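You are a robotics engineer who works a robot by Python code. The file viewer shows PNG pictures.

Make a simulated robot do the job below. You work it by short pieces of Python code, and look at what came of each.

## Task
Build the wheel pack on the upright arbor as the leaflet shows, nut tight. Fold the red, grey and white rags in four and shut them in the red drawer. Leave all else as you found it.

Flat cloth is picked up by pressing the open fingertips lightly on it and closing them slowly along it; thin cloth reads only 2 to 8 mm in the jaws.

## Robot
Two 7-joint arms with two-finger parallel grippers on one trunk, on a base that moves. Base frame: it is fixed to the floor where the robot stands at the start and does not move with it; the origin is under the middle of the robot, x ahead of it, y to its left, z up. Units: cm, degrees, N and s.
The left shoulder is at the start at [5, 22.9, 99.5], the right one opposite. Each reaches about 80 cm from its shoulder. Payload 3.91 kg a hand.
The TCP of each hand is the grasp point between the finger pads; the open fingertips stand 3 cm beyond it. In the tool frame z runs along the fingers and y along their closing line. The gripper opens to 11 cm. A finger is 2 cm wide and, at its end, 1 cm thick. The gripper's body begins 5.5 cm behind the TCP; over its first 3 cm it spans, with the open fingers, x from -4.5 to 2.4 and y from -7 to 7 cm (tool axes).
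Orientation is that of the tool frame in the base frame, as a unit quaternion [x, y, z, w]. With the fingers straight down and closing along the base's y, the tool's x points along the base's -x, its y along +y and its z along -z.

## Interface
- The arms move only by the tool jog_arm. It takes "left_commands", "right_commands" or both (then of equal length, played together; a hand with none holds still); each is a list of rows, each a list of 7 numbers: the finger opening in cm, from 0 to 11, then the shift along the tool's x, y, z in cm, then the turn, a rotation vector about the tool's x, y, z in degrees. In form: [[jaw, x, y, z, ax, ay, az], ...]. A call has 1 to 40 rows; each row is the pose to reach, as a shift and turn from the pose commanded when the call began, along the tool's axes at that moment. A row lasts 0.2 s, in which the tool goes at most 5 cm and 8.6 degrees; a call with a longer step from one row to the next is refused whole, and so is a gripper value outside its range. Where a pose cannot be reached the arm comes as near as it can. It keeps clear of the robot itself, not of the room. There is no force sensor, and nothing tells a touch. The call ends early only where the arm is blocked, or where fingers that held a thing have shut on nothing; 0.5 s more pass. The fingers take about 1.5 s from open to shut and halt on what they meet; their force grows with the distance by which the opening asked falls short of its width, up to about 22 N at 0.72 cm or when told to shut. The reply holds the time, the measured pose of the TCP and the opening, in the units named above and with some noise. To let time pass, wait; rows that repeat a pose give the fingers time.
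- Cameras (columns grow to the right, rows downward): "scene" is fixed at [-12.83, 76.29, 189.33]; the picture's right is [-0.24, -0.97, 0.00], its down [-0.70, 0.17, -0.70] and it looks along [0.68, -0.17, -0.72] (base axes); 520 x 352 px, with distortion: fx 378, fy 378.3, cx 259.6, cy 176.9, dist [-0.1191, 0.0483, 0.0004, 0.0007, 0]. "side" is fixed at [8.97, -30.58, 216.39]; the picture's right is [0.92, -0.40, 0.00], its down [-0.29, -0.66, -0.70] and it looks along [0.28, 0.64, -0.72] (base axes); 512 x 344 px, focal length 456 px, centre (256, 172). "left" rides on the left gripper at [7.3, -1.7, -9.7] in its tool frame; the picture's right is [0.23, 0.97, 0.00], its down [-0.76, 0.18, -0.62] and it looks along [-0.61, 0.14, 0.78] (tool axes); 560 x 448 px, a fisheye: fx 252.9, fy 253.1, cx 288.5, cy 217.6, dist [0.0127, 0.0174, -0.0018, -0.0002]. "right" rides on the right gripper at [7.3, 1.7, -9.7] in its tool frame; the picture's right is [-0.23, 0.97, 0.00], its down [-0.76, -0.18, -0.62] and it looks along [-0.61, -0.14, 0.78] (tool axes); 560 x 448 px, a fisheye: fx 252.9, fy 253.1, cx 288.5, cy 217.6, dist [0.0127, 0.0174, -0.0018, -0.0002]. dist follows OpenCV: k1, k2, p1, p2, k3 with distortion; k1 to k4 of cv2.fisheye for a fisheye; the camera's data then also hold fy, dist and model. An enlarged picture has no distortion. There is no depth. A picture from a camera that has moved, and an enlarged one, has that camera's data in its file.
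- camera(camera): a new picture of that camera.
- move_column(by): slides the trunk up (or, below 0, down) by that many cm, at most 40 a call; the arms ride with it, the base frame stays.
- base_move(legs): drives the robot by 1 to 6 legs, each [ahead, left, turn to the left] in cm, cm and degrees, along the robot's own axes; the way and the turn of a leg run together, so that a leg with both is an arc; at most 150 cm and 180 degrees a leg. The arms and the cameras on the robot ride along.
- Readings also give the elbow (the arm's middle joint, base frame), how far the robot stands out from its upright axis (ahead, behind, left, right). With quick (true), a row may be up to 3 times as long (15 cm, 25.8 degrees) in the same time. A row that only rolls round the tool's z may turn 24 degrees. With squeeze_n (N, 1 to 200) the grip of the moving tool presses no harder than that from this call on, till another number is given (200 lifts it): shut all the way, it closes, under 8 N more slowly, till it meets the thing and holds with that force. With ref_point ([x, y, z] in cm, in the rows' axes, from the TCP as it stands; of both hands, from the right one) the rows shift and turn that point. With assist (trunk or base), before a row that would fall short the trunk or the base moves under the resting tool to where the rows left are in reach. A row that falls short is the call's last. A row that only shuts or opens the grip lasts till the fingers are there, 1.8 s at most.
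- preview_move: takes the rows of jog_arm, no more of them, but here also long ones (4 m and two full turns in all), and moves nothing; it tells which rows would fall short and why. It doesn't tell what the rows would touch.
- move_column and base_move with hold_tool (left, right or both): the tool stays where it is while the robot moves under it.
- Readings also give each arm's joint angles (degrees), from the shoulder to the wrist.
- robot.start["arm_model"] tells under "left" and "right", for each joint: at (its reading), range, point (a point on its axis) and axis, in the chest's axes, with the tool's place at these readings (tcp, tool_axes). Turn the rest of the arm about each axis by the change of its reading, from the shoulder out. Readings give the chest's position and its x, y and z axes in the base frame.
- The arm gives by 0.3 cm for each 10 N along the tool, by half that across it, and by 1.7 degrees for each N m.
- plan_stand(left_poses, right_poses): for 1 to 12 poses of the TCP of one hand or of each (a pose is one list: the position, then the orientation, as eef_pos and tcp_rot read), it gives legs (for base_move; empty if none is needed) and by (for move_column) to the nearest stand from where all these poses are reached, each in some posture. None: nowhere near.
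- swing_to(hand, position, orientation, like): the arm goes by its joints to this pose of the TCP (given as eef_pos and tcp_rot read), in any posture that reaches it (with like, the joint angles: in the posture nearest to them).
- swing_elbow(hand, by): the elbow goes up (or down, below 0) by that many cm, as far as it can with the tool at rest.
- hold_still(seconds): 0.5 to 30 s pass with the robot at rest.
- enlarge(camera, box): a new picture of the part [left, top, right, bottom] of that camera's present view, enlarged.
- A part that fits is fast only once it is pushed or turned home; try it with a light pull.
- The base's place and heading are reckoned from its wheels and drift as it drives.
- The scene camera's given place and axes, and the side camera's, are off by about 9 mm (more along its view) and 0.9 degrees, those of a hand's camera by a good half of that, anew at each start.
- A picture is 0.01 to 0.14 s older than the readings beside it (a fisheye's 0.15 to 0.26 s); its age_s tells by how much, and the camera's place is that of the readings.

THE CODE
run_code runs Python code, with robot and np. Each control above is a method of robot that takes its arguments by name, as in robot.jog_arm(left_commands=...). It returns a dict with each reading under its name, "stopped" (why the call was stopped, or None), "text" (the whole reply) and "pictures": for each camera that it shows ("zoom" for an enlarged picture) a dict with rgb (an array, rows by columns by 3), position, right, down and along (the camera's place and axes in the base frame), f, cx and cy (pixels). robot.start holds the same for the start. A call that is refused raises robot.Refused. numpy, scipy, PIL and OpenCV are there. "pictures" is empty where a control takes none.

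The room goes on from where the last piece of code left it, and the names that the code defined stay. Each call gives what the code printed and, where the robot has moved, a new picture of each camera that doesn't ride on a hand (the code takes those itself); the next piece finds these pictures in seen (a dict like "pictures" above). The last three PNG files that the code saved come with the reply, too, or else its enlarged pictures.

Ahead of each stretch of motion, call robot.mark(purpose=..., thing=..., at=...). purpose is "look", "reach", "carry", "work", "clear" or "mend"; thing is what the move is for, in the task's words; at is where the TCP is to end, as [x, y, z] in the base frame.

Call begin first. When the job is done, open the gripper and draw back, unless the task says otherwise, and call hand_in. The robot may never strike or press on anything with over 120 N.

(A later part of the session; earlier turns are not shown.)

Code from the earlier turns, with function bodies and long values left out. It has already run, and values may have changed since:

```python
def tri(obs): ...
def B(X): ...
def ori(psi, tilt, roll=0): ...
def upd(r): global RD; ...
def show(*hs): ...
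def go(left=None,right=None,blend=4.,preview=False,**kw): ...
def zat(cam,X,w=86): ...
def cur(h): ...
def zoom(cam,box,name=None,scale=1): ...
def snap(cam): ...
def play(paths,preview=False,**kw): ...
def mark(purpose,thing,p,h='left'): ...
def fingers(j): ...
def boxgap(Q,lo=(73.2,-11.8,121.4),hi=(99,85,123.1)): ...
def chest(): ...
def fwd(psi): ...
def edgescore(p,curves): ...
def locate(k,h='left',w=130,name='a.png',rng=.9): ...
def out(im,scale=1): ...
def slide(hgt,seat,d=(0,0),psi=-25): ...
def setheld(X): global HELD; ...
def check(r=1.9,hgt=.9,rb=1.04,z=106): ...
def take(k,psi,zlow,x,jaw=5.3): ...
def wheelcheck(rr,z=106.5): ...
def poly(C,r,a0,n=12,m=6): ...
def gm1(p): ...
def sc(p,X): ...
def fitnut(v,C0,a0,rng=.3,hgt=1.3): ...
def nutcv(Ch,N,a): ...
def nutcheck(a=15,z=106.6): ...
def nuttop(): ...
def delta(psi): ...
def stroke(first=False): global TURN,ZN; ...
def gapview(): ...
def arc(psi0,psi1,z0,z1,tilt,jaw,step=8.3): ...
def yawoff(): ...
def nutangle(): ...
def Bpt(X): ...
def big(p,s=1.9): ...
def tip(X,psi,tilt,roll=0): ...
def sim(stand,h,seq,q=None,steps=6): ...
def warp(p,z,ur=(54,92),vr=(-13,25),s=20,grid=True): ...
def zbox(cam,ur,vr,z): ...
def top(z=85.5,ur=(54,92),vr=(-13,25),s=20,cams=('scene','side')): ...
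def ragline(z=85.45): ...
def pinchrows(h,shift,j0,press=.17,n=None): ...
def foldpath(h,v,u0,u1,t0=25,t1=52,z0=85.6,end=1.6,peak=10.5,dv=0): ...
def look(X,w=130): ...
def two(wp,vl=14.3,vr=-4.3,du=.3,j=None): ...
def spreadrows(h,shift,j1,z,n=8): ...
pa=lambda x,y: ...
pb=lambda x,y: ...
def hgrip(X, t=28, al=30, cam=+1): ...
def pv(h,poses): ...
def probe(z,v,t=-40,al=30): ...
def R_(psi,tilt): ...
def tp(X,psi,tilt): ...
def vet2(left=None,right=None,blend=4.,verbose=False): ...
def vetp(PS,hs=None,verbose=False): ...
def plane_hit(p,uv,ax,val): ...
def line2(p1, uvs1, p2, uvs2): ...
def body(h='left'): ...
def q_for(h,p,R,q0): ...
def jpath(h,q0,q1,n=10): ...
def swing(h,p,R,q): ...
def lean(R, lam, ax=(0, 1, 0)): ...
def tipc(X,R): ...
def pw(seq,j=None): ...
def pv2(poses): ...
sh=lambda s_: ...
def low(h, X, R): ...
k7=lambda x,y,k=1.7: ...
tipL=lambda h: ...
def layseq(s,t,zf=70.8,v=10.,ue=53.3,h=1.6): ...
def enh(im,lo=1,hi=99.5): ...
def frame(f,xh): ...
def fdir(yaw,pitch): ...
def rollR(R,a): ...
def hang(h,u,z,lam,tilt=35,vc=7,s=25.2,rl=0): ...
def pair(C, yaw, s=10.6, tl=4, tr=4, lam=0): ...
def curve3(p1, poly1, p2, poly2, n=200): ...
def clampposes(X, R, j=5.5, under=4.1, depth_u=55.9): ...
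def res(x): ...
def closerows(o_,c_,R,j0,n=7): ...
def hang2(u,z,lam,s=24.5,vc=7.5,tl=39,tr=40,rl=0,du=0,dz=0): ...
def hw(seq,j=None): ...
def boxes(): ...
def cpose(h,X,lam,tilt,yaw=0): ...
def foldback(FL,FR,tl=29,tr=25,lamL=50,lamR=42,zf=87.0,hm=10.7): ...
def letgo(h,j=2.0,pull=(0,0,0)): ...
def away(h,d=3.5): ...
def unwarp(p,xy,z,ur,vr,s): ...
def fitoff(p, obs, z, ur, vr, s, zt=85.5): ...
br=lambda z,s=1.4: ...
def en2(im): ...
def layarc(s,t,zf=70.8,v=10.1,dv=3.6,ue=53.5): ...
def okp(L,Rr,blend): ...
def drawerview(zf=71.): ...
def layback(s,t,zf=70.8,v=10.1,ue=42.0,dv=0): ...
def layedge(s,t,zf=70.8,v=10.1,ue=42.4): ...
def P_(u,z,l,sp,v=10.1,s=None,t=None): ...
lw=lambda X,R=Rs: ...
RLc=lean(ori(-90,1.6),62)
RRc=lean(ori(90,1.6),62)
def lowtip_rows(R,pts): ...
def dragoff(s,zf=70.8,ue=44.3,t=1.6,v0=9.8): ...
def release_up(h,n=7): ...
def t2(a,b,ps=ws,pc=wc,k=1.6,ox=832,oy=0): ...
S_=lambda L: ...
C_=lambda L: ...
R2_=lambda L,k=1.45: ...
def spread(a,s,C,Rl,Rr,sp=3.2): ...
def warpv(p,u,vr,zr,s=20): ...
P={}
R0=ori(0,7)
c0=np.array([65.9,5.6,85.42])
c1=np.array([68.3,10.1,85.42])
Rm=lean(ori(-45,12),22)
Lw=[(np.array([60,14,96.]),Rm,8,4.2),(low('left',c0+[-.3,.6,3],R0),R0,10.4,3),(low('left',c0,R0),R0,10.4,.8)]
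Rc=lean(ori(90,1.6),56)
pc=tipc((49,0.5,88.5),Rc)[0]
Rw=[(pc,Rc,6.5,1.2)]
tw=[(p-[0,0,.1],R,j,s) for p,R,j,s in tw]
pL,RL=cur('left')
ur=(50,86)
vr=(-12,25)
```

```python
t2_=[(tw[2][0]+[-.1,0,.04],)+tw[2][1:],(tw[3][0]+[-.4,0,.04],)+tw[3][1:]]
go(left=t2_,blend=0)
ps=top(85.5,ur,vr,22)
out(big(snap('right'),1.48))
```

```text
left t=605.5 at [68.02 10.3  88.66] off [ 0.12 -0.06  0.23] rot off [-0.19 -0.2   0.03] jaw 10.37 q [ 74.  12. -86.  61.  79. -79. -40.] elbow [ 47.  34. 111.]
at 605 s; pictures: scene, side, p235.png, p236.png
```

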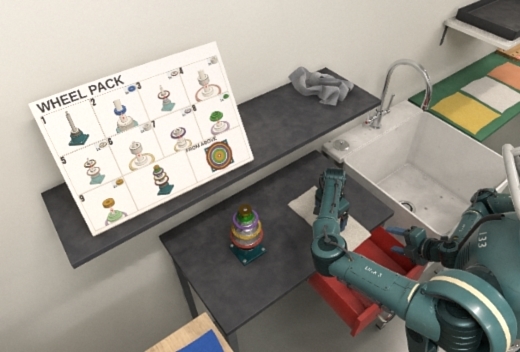

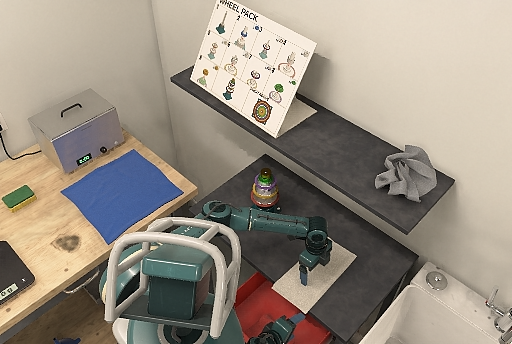

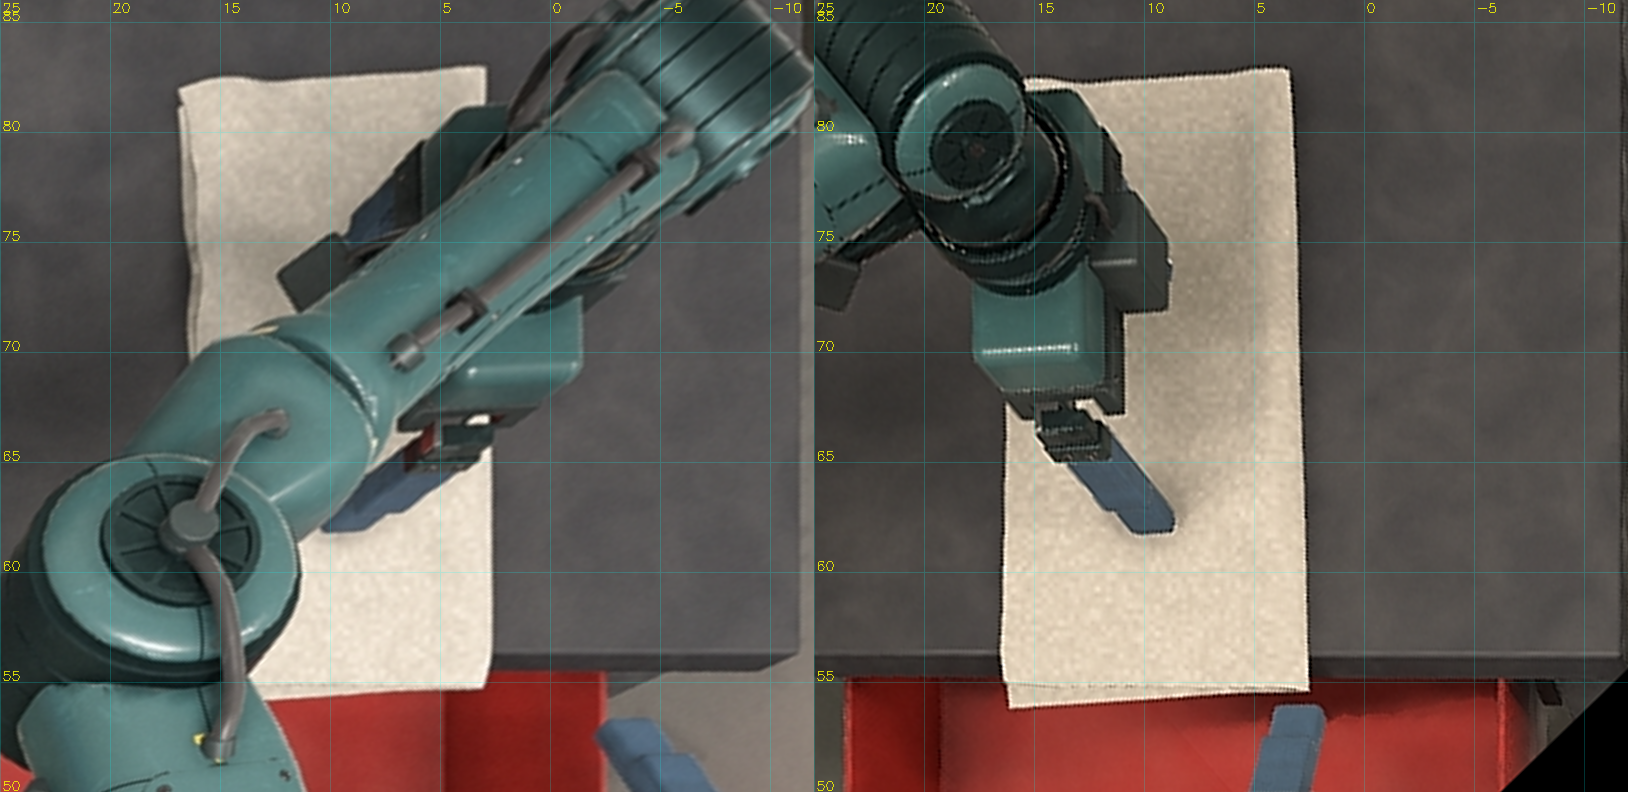

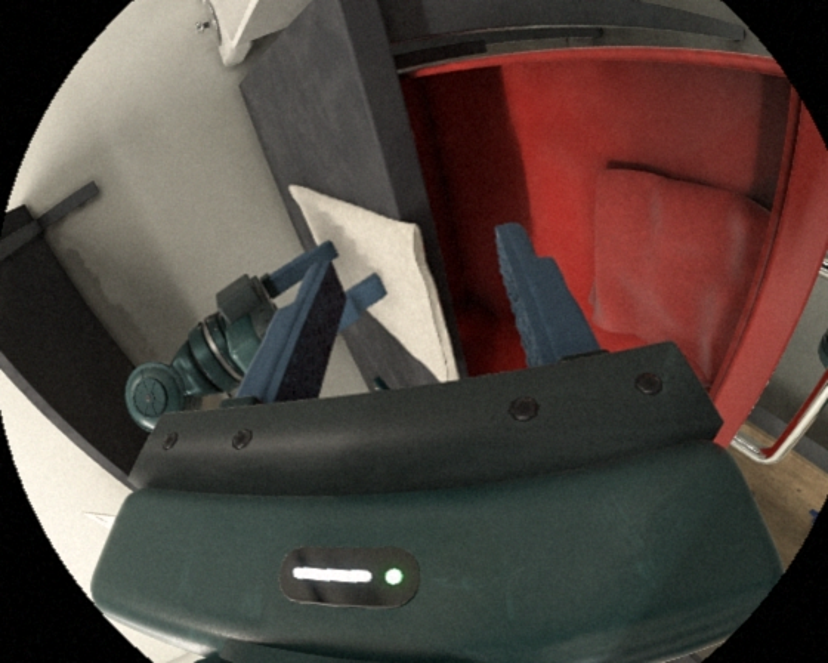

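```python
XL=np.array([55.8,15.0,85.8]);XR=np.array([55.8,4.1,85.8])
oL,cL=clampposes(XL,RLc,6.0,3.6,55.8);oR,cR=clampposes(XR,RRc,6.0,3.5,55.8)
pL,RL=cur('left')
Lw=[(pL+[-.85,0,0],RL,10.4,.6),(pL+[-1.1,.3,3.5],RL,10,2),(np.array([57,16,95]),lean(ori(-90,3),28),7,4),(oL+[-5.6,.8,5.0],lean(RLc,-7),6,4),(oL+[-5.0,0,.9],lean(RLc,-2),6,2),(oL,RLc,6,1.2)]
Rw=[(oR+[-6.5,-2.5,2.4],lean(RRc,-5),6,.2),(oR+[-4.4,-.6,.4],RRc,6,.5),(oR,RRc,6,.9)]
bl=[0,2,2,2,2]
vet2(Lw,Rw,blend=bl)
if okp(Lw,Rw,bl):
    mark('reach','white rag',oL,'left')
    go(Lw,Rw,blend=bl)
    zl=zoom('left',[170,100,410,292]);zr=zoom('right',[170,100,410,292])
    out([big(zl,1.48),big(zr,1.48)])
    look((57,10,86),90)
```

```text
left 24 rows {'ik': (-0.0, 23), 'table.f': (0.1, 0)} q range [  60.   13. -117.   63.  -13. -100.  -39.] [ 77.  38. -85. 134.  79. -79.  23.]
right 24 rows {'ik': (-0.0, 23), 'table.f': (0.9, 23)} q range [  39.   21.  -95.  111.  -25. -103.   -2.] [ 42.  26. -93. 131. -20. -90.   2.]
hand-hand 2.4 at row 23
every row is in reach
left t=610.9 at [54.66 15.1  86.25] off [ 0.1   0.01 -0.  ] rot off [ 0.17 -0.   -0.12] jaw 6.17 q [  63.   30. -116.  117.  -12.  -90.   24.] elbow [ 42.  43. 106.]
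right t=610.9 at [54.64  3.99 86.45] off [ 0.07 -0.02  0.09] rot off [ 0.05  0.18 -0.06] jaw 6.1 q [ 42.  21. -92. 111. -21. -89.   2.] elbow [ 37. -25.  98.]
at 611 s; pictures: scene, side, p237.png, p238.png
```

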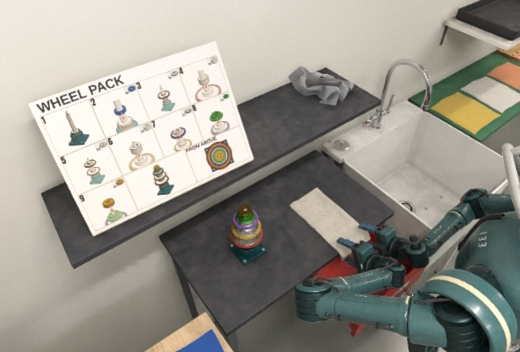

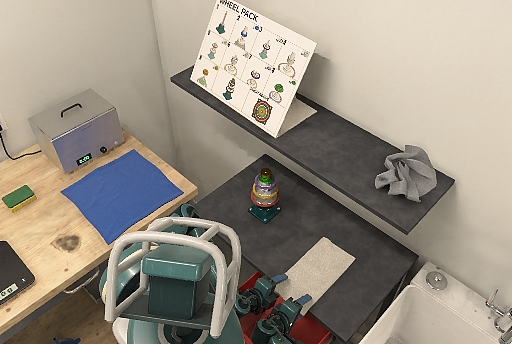

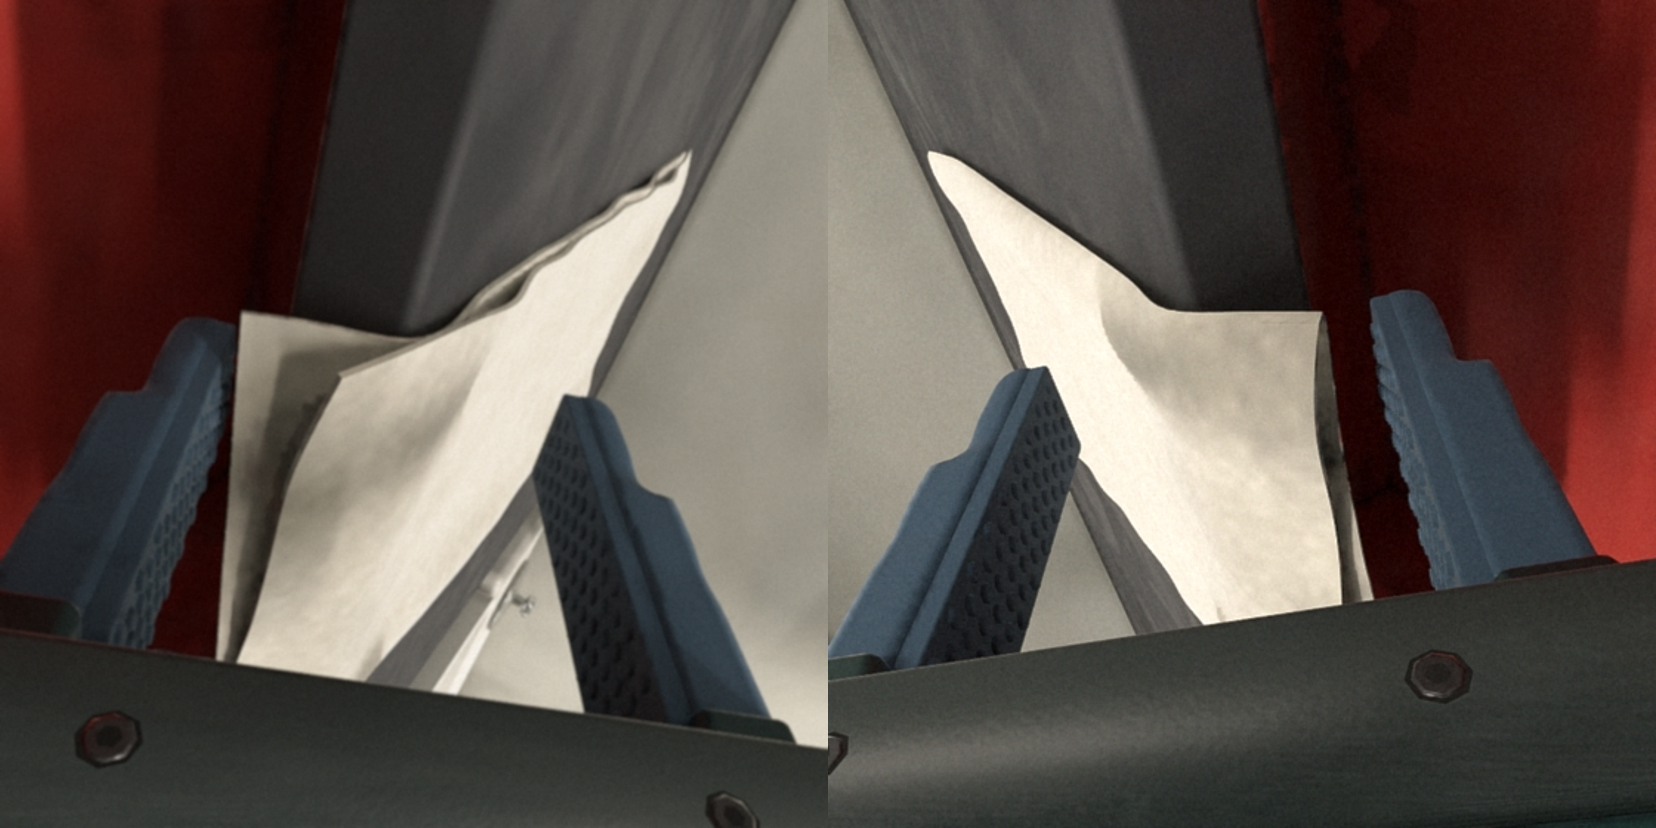

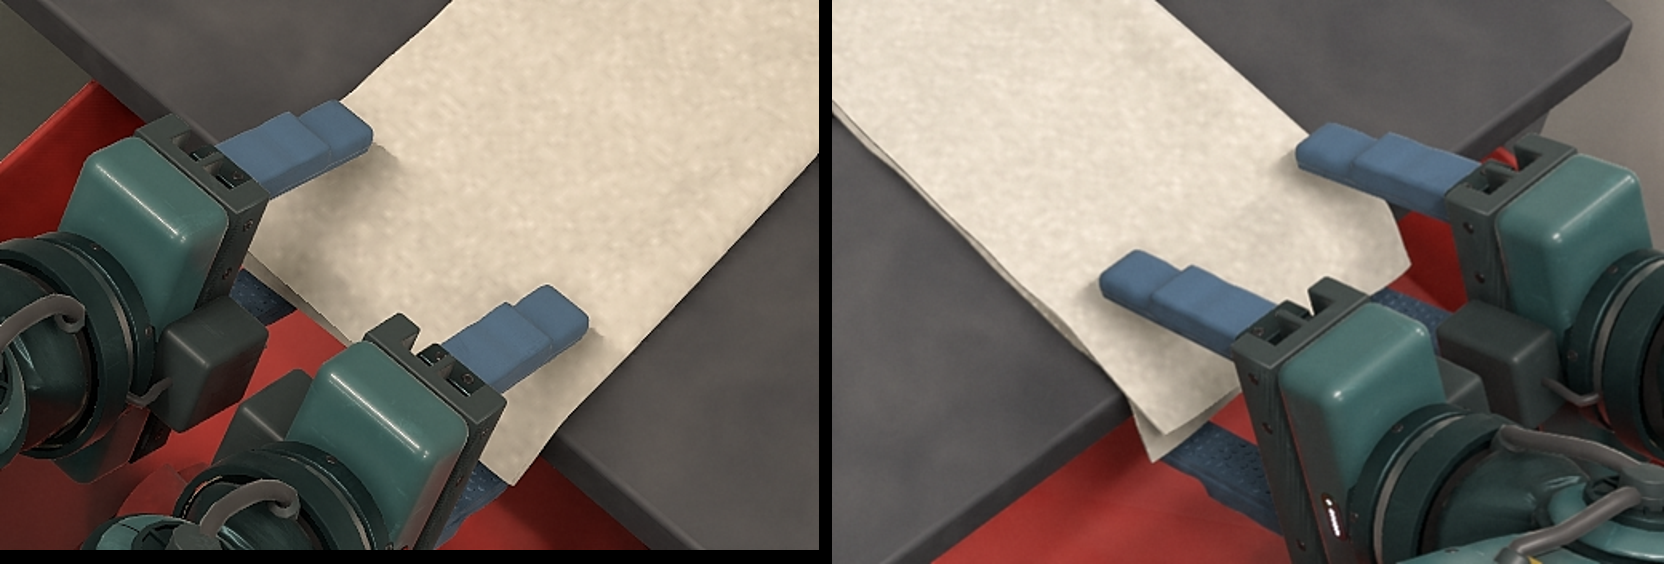

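```python
Lr=lowtip_rows(RLc,[((55.5,15,82.6),5.5),((55.2,15,83.2),4.8),((55.0,15,83.8),4.0),((55.0,15,84.4),3.1),((55.1,15,84.9),2.2),((55.2,15,85.3),1.4),((55.3,15,85.6),0),((55.3,15,85.75),0)])
Rr=lowtip_rows(RRc,[((55.7,4.1,82.7),5.5),((55.55,4.1,83.3),4.8),((55.4,4.1,83.9),4.0),((55.4,4.1,84.4),3.1),((55.4,4.1,84.9),2.2),((55.4,4.1,85.3),1.4),((55.5,4.1,85.6),0),((55.5,4.1,85.75),0)])
mark('reach','white rag',Lr[-1][0],'left')
play({'left':Lr,'right':Rr});show('left','right')
zl=zoom('left',[220,120,360,232]);zr=zoom('right',[210,115,350,227])
out([br(zl,1.48),br(zr,1.48)])
```

```text
left t=612.9 at [52.73 15.15 87.11] off [ 0.08  0.07 -0.05] rot off [ 0.17 -0.   -0.12] jaw 0.29 q [  62.   30. -117.  121.  -13.  -94.   23.] elbow [ 41.  43. 106.]
right t=612.9 at [52.85  4.01 87.25] off [-0.   -0.01  0.09] rot off [0.13 0.12 0.1 ] jaw 0.29 q [ 41.  21. -93. 114. -22. -93.   1.] elbow [ 37. -25.  97.]
at 613 s; pictures: scene, side, p239.png
```

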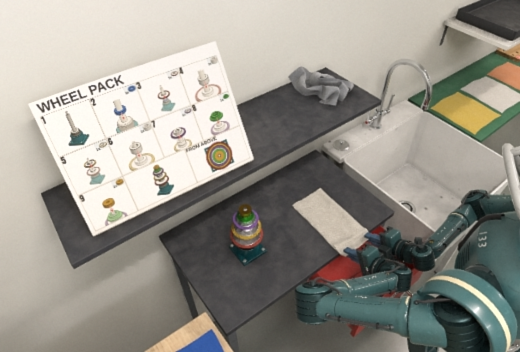

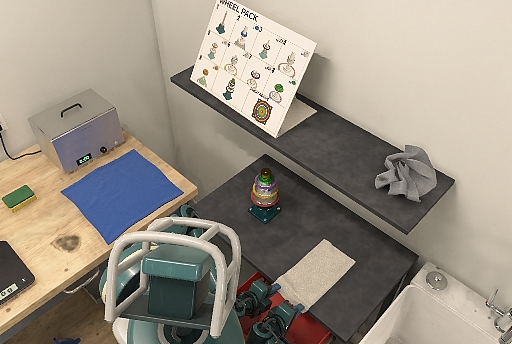

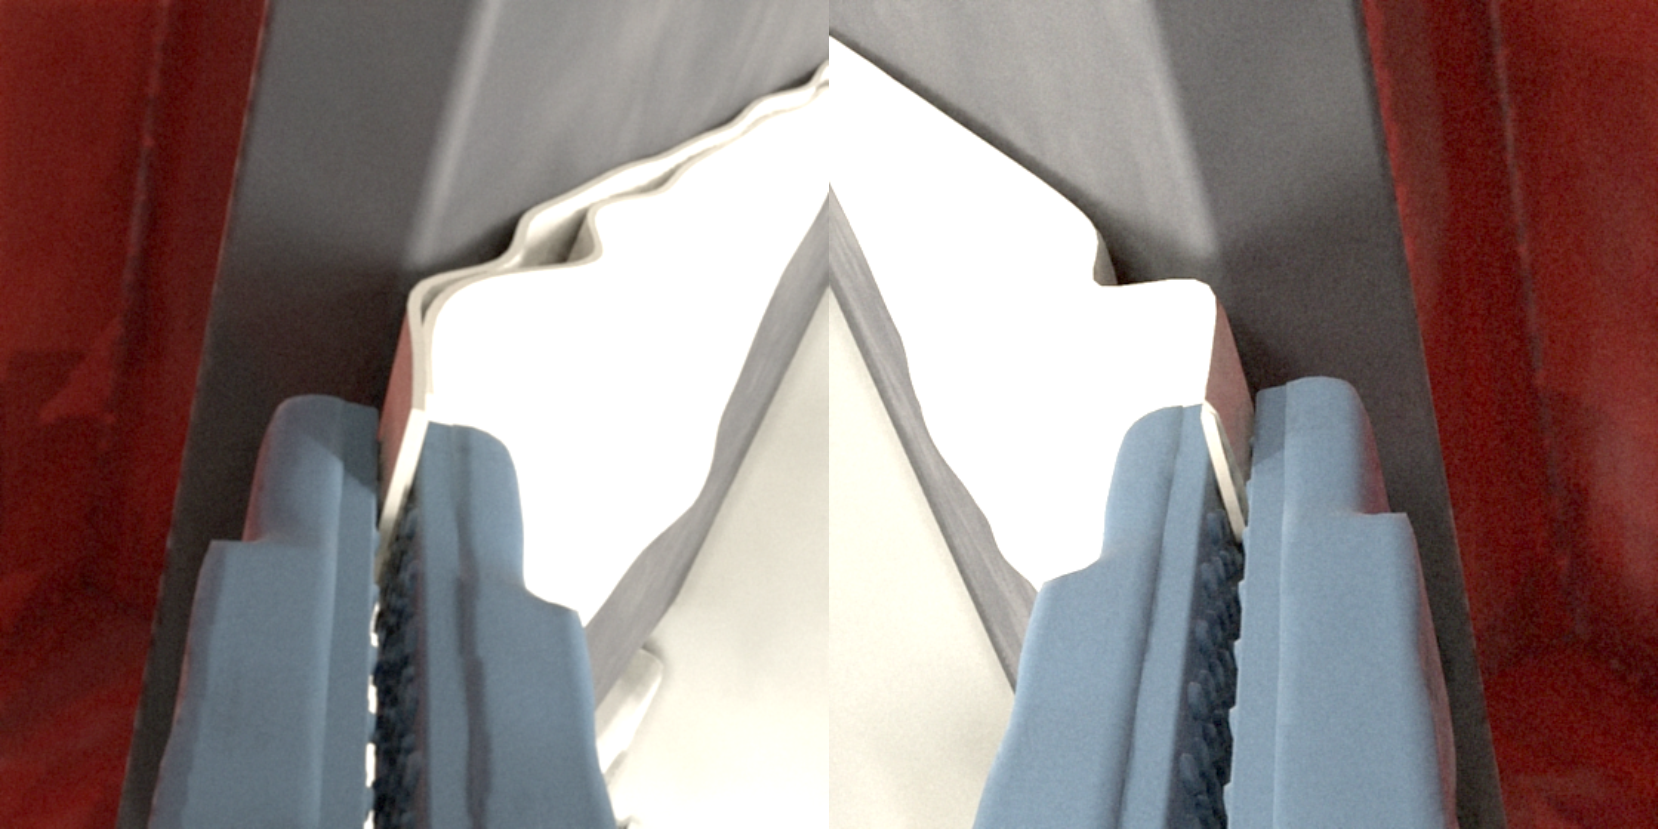

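```python
s3,t3=10.9,1.6
lift=[P_(53.5,92,48,2.6,v=9.7),P_(52.3,104,25,3.2,v=10),P_(51.8,112.6,12,2.6)]
down=[P_(52,107,12,2.4),P_(55,101,18,2),P_(55,97.3,18,1.3),P_(51,96.1,14,1.6),P_(46.5,91.6,8,1.8),P_(42,86.2,0,1.6)]
L3,R3=pw(lift,0);vet2(L3,R3,blend=4);okp(L3,R3,4)
L4,R4=pw(lift+down,0);vet2(L4,R4,blend=[4,4,0,2,2,1,2,2])
```

```text
left 12 rows {'ik': (-0.0, 11), 'table.f': (2.0, 0)} q range [  63.   31. -115.  118.  -10. -108.   -4.] [ 94.  36. -67. 137.  93. -94.  22.]
right 12 rows {'ik': (-0.6, 5), 'table.f': (1.8, 0)} q range [  41.   14.  -92.  108.  -19. -114.  -13.] [ 91.  21. -64. 127.  86. -94.   2.]
hand-hand 2.4 at row 7
every row is in reach
left 31 rows {'ik': (-0.0, 30), 'table.f': (2.0, 0)} q range [  63.   31. -115.  119.  -10. -107.   -6.] [ 93.  37. -68. 137.  91. -89.  22.]
right 31 rows {'ik': (-0.7, 5), 'table.f': (1.8, 0)} q range [  41.   14.  -92.  109.  -19. -114.  -13.] [ 89.  21. -64. 127.  84. -94.   7.]
hand-hand 2.4 at row 6
at 613 s; pictures: scene, side
```

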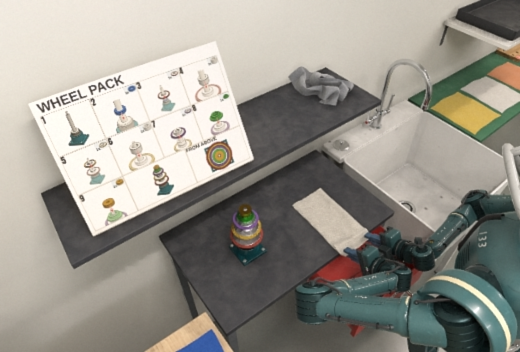

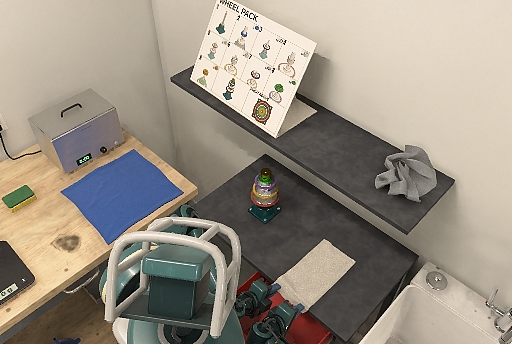

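```python
mark('carry','white rag',L3[-1][0],'left')
upd(robot.swing_elbow(hand='right',by=12));show('right')
L3,R3=pw(lift+down[:1],0);vet2(L3,R3,blend=[4,4,0])
if okp(L3,R3,[4,4,0]):
    go(L3,R3,blend=[4,4,0])
    hs=zat('side',(52,10,92),140);hc=zat('scene',(52,10,92),130)
    out([big(hs,1.6),big(hc,1.6)])
    out([big(zoom('left',[160,20,400,260]),1.48),big(zoom('right',[160,20,400,260]),1.48)])
```

```text
right t=614.6 at [52.88  4.   87.25] off [ 0.03 -0.02  0.09] rot off [0.22 0.18 0.15] jaw 0.29 q [  73.   10. -125.  114.    3.  -98.   35.] elbow [ 47. -20. 110.]
left 15 rows {'ik': (-0.0, 14), 'table.f': (1.9, 0)} q range [  63.   31. -115.  118.  -10. -108.   -4.] [ 94.  36. -67. 137.  92. -94.  22.]
right 15 rows {'ik': (-0.0, 14), 'table.f': (1.8, 0)} q range [  74.   10. -123.  108.    5. -106.    1.] [ 98.  19. -72. 127.  92. -97.  34.]
hand-hand 2.4 at row 10
every row is in reach
left t=618.1 at [ 51.47  15.61 109.98] off [ 0.09 -0.03  0.05] rot off [0.09 0.12 0.04] jaw 0.26 q [ 98.  36. -82. 121.  90. -95.  -4.] elbow [ 43.  46. 124.]
right t=618.1 at [ 51.45   4.59 109.95] off [0.07 0.02 0.02] rot off [-0.   -0.01  0.32] jaw 0.29 q [100.  19. -83. 111.  90. -95.   2.] elbow [ 47. -25. 125.]
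at 619 s; pictures: scene, side, p240.png, p241.png
```

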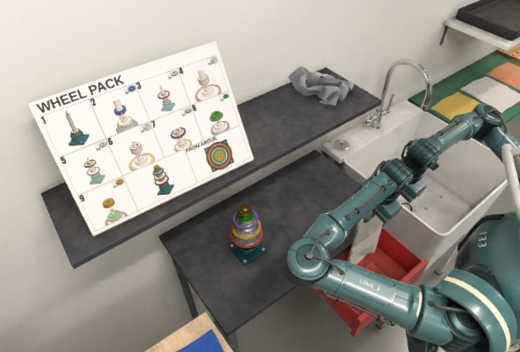

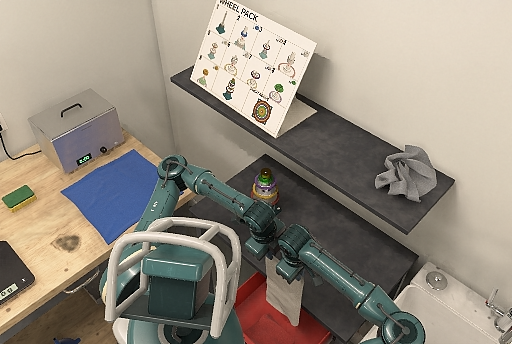

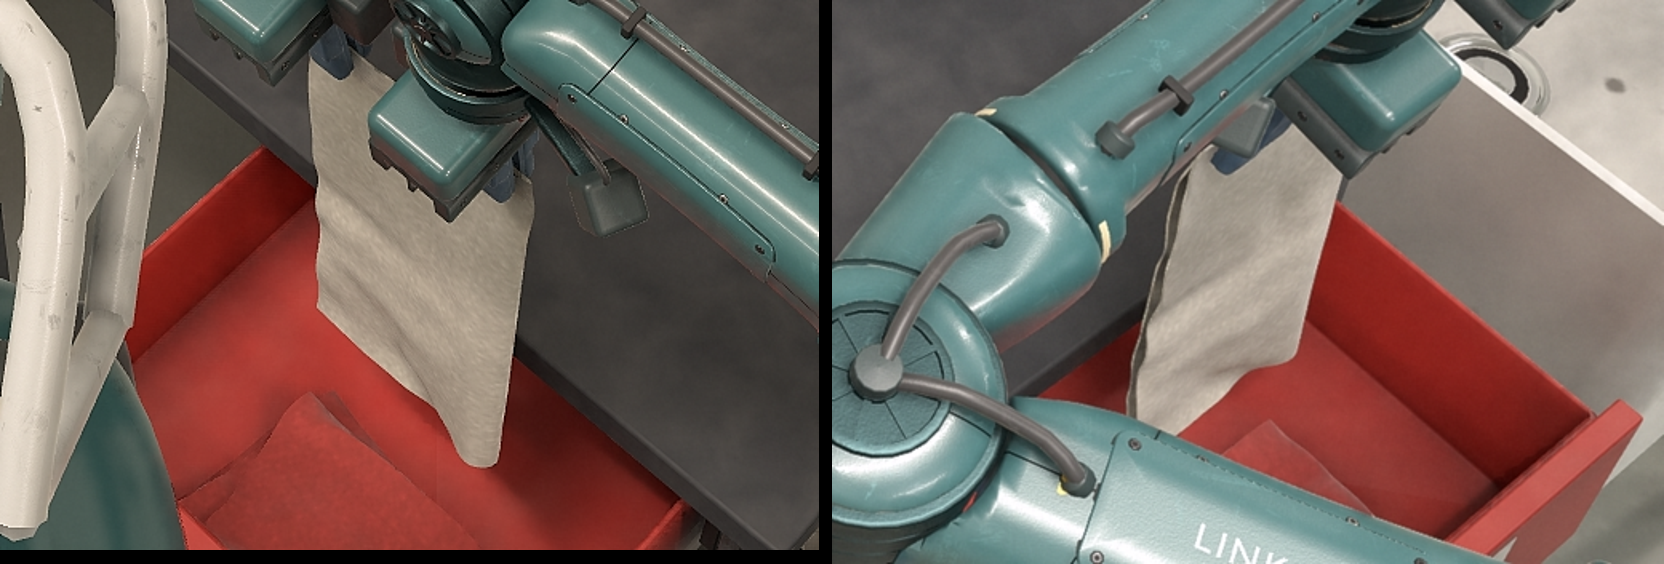

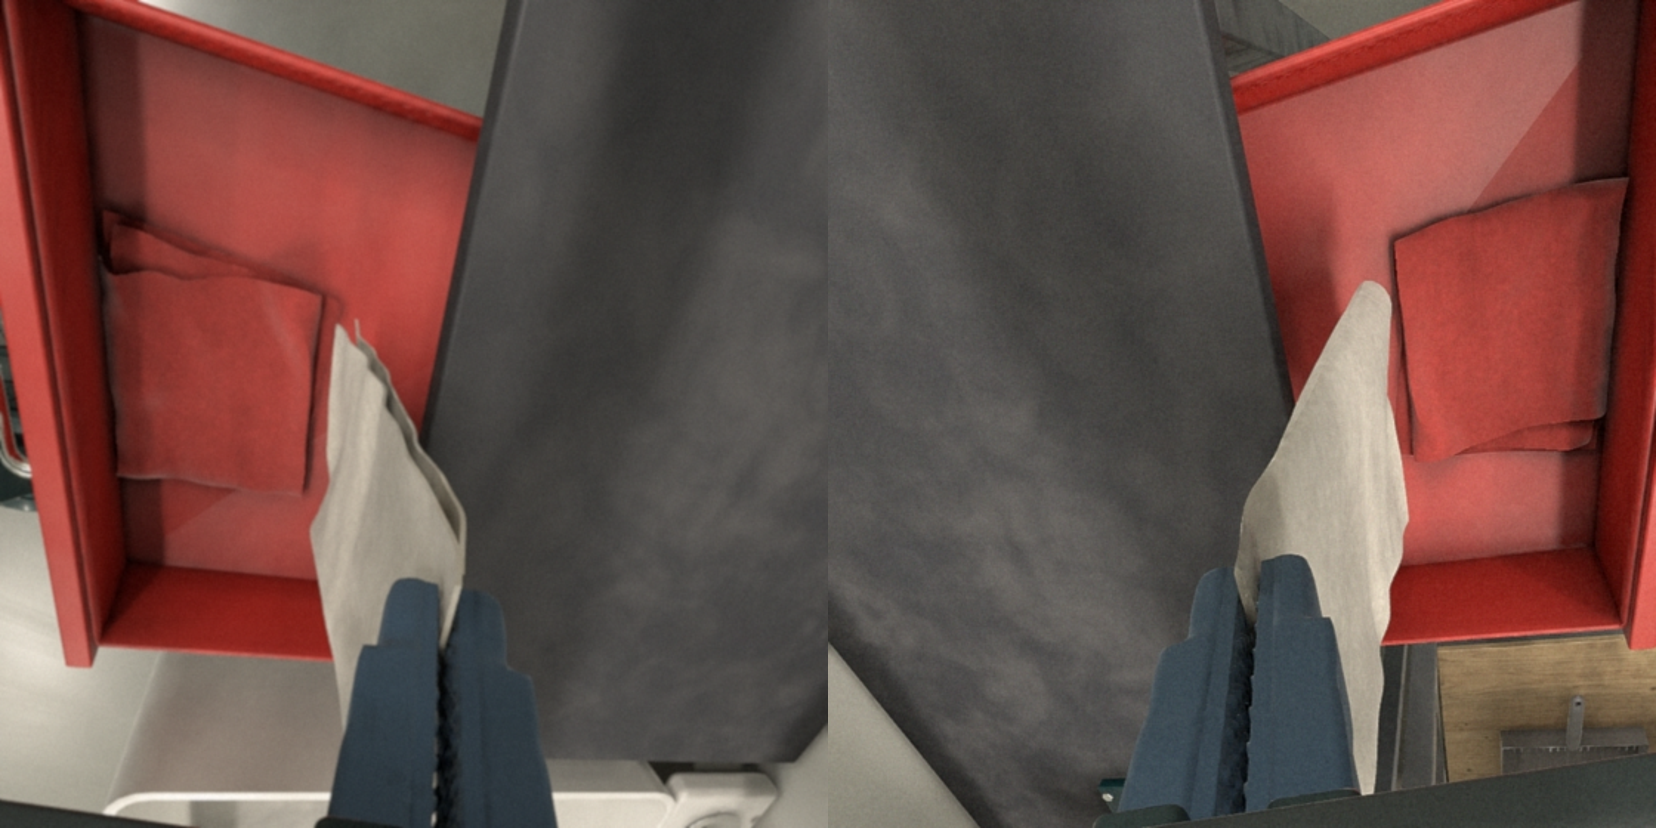

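```python
zl=zoom('left',[160,20,400,260])
print(tri([(hs,S_([(318,307)])[0]),(zl,(337/1.48,323/1.48))]))
print(tri([(hs,S_([(494,464)])[0]),(hc,C_([(1297,358)])[0])]))
pl=snap('left');pr=snap('right')
print('red far edge',tri([(hs,S_([(312,392)])[0]),(zl,(322/1.48,295/1.48))]))
```

```text
(array([51.72, 15.93, 81.35]), array([0.05, 0.05]))
(array([51.27,  3.27, 80.26]), array([0.72, 0.72]))
red far edge (array([51.38, 15.6 , 72.38]), array([0.11, 0.11]))
at 620 s; pictures: 1215_zoom.png
```

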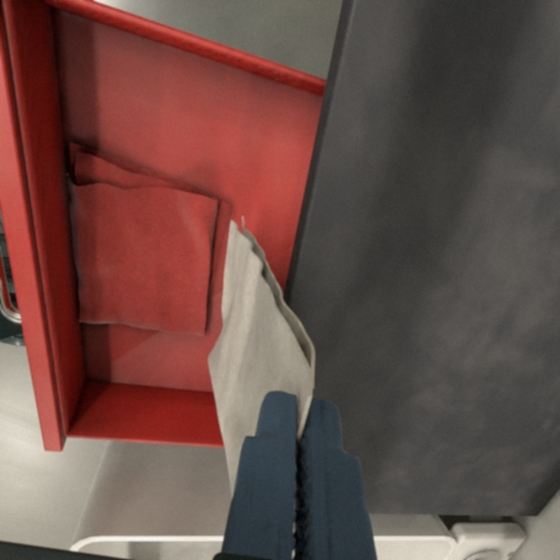

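```python
down=[P_(55.6,101,16,2),P_(56,96.9,16,1.2),P_(52,95.5,12,1.6),P_(47,91.2,6,1.8),P_(42.3,86.3,0,1.6)]
L3,R3=pw(down,0);bl=[2,.8,2,2];vet2(L3,R3,blend=bl)
if okp(L3,R3,bl):
    mark('work','white rag',L3[-1][0],'left')
    go(L3,R3,blend=bl)
    pl=snap('left');pr=snap('right');ur=(36,60);vr=(-4,24)
    out([warp(pl,70.8,ur,vr,29),warp(pr,71.1,ur,vr,29),warp(zbox('scene',ur,vr,71),71.1,ur,vr,29),warp(zbox('side',ur,vr,71),71.1,ur,vr,29)])
    out([big(pl,1.48),big(pr,1.48)])
```

```text
left 18 rows {'ik': (-0.0, 17)} q range [  74.   36. -100.  118.   67.  -94.   -5.] [ 97.  37. -83. 128.  88. -81.   6.]
right 18 rows {'ik': (-0.0, 17)} q range [  77.   18. -101.  109.   71.  -94.    0.] [ 99.  19. -84. 119.  88. -82.  13.]
hand-hand 2.4 at row 8
every row is in reach
left t=624.3 at [42.38 15.63 89.33] off [ 0.08 -0.    0.03] rot off [-0.18  0.22  0.08] jaw 0.26 q [  73.   36. -100.  128.   67.  -81.    6.] elbow [ 42.  46. 112.]
right t=624.3 at [42.37  4.54 89.35] off [ 0.07 -0.03  0.05] rot off [-0.14  0.28  0.11] jaw 0.29 q [  76.   18. -100.  118.   71.  -82.   12.] elbow [ 46. -24. 112.]
at 625 s; pictures: scene, side, p242.png, p243.png
```

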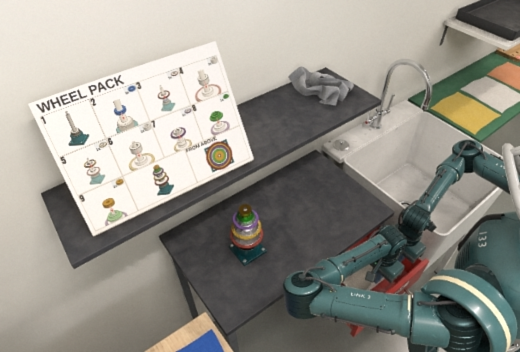

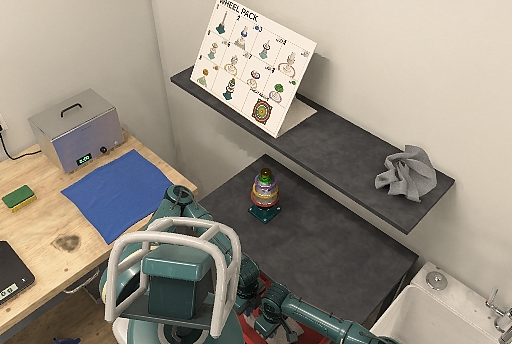

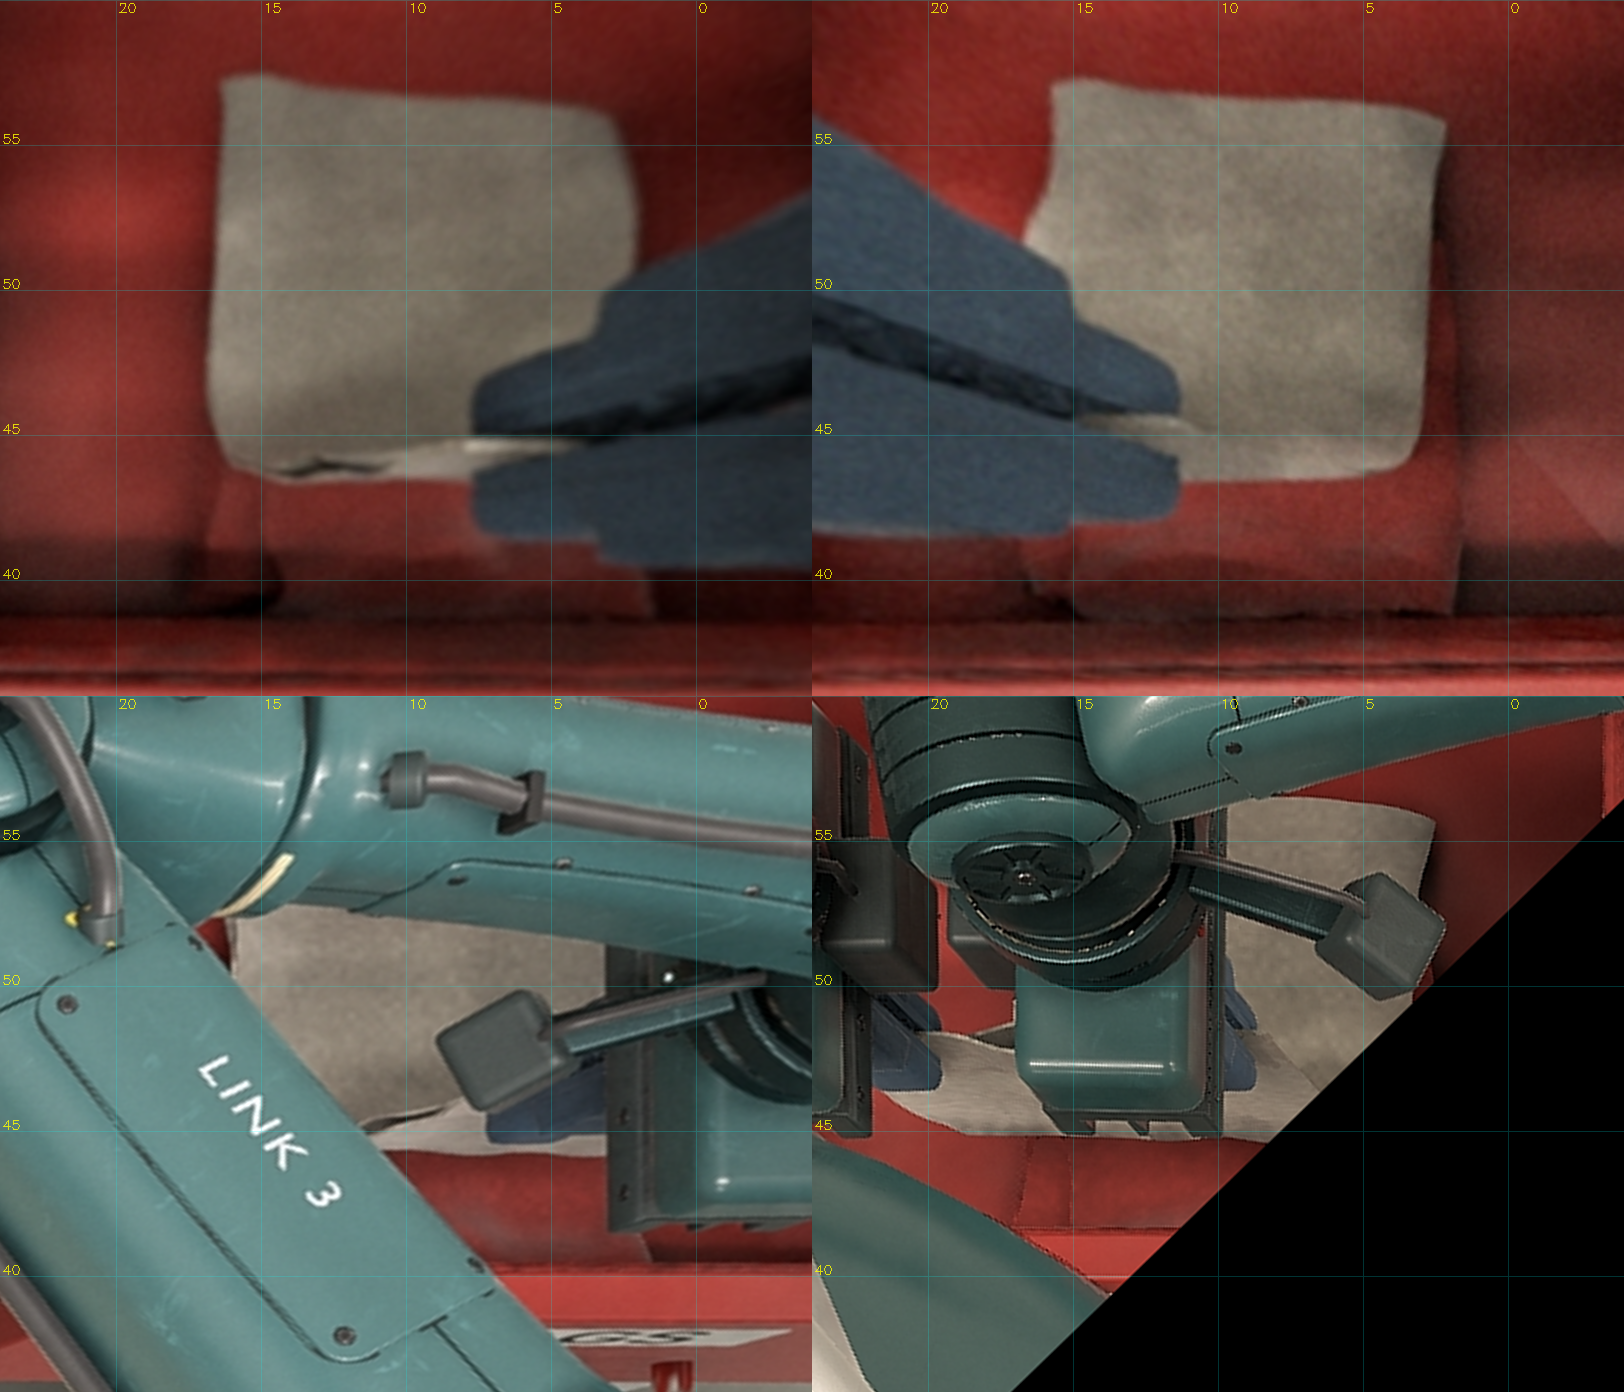

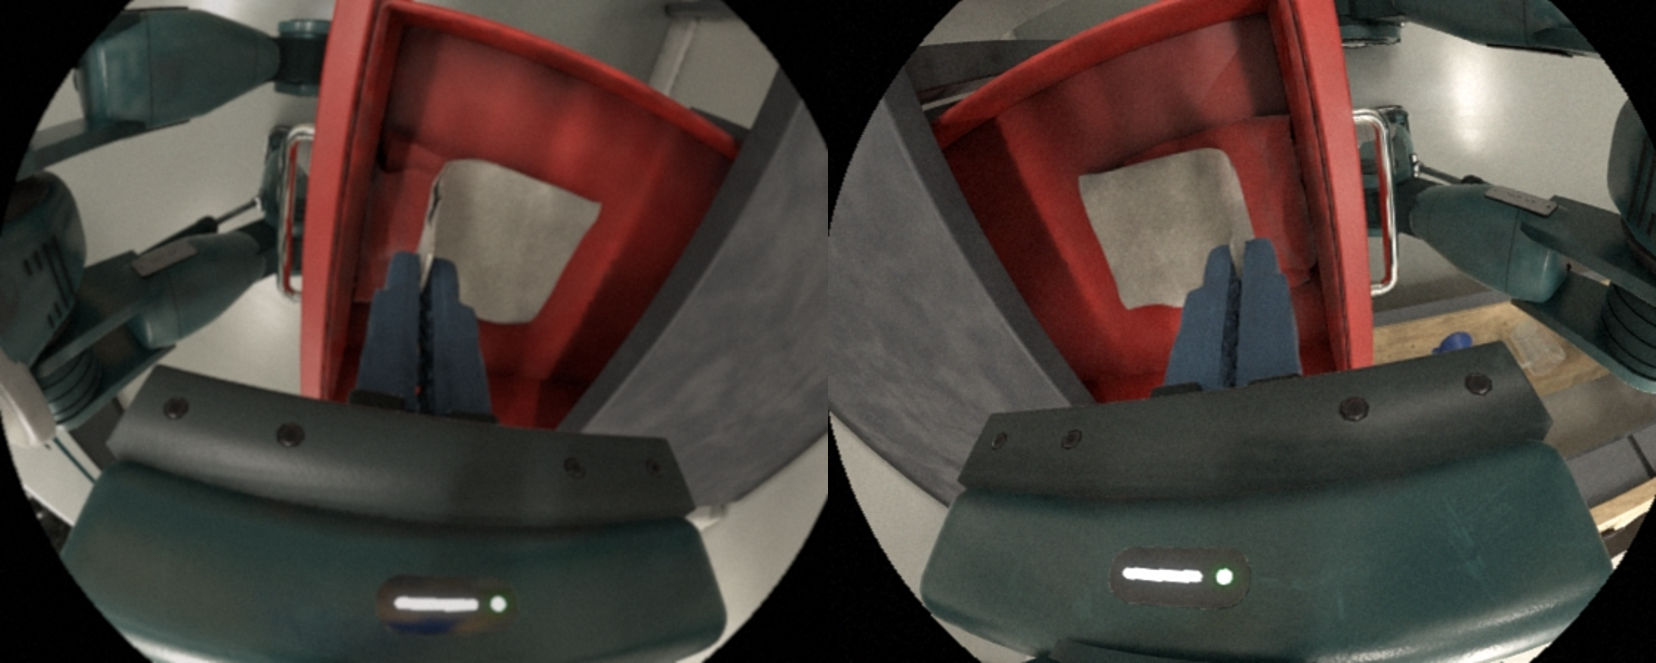

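```python
def gaps(h,p,R,j=0):
    Q=p+body(h)@R.T;F=p+fingers(j)@R.T
    return {n:round(min(boxgap(Q,lo,hi),boxgap(F,lo,hi)),1) for n,(lo,hi) in boxes().items() if n in('table','sideL','sideR','front')}
for lam in(22,26,30):
    for z in(72.6,73.2):
        for t in(0,):
            pl_=tipc((54.5,14.8,z),lean(ori(-90,t),lam));pr_=tipc((53.3,4.0,z),lean(ori(90,t),lam))
            print(lam,z,t,gaps('left',*pl_),gaps('right',*pr_))
```

```text
22 72.6 0 {'table': np.float64(0.2), 'front': np.float64(6.1), 'sideL': np.float64(2.2), 'sideR': np.float64(15.3)} {'table': np.float64(1.3), 'front': np.float64(4.9), 'sideL': np.float64(16.5), 'sideR': np.float64(1.3)}
22 73.2 0 {'table': np.float64(0.1), 'front': np.float64(6.2), 'sideL': np.float64(2.6), 'sideR': np.float64(15.3)} {'table': np.float64(1.3), 'front': np.float64(5.0), 'sideL': np.float64(16.5), 'sideR': np.float64(1.8)}
26 72.6 0 {'table': np.float64(0.8), 'front': np.float64(5.3), 'sideL': np.float64(1.7), 'sideR': np.float64(15.3)} {'table': np.float64(2.0), 'front': np.float64(4.1), 'sideL': np.float64(16.5), 'sideR': np.float64(0.9)}
26 73.2 0 {'table': np.float64(0.8), 'front': np.float64(5.4), 'sideL': np.float64(2.2), 'sideR': np.float64(15.3)} {'table': np.float64(2.0), 'front': np.float64(4.2), 'sideL': np.float64(16.5), 'sideR': np.float64(1.3)}
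30 72.6 0 {'table': np.float64(1.5), 'front': np.float64(4.7), 'sideL': np.float64(1.3), 'sideR': np.float64(15.3)} {'table': np.float64(2.7), 'front': np.float64(3.5), 'sideL': np.float64(16.5), 'sideR': np.float64(0.6)}
30 73.2 0 {'table': np.float64(1.5), 'front': np.float64(4.7), 'sideL': np.float64(1.7), 'sideR': np.float64(15.3)} {'table': np.float64(2.7), 'front': np.float64(3.5), 'sideL': np.float64(16.5), 'sideR': np.float64(0.9)}
at 625 s; pictures: none, as the robot has not moved
```

```python
def two_(XL,lamL,XR,lamR,sp,t=.6): return (*tipc(XL,lean(ori(-90,t),lamL)),0,sp),(*tipc(XR,lean(ori(90,t),lamR)),0,sp)
W=[two_((46.5,15.4,83.8),8,(46,4.6,83.8),7,1.8,1.4),two_((51,15.1,79.3),19,(50.1,4.35,79.3),16,1.8,1),two_((53.7,14.85,75.2),27,(52.6,4.15,75.2),21,1.3),two_((54.5,14.8,72.9),28,(53.3,4.1,73.0),22,.8)]
L3=[w[0] for w in W];R3=[w[1] for w in W]
vet2(L3,R3,blend=2)
if okp(L3,R3,2):
    mark('work','white rag',L3[-1][0],'left')
    go(L3,R3,blend=2)
    pl=snap('left');pr=snap('right')
    out([warp(pl,70.8,ur,vr,29),warp(pr,71.1,ur,vr,29)])
    out([br(zoom('left',[110,80,390,304]),1.48),br(zoom('right',[190,80,470,304]),1.48)])
```

```text
left 14 rows {'ik': (-0.0, 13), 'table': (1.1, 13), 'sideL': (1.6, 13)} q range [  61.   27. -111.  103.   23.  -81.    5.] [  73.   36. -101.  127.   65.  -68.   13.]
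right 14 rows {'ik': (-0.0, 13), 'table': (1.3, 13), 'sideR': (1.5, 13)} q range [  66.   14. -114.   97.   37.  -82.   12.] [  76.   18. -101.  118.   69.  -69.   14.]
hand-hand 1.9 at row 7
every row is in reach
left t=627.8 at [53.13 14.83 75.51] off [ 0.04 -0.   -0.04] rot off [-0.06  0.18 -0.15] jaw 0.26 q [  61.   27. -112.  103.   24.  -68.   13.] elbow [ 42.  42. 106.]
right t=627.8 at [52.25  4.05 75.75] off [ 0.08 -0.01 -0.03] rot off [-0.01  0.26 -0.01] jaw 0.29 q [  66.   14. -114.   96.   38.  -68.   13.] elbow [ 45. -22. 107.]
at 628 s; pictures: scene, side, p244.png, p245.png
```

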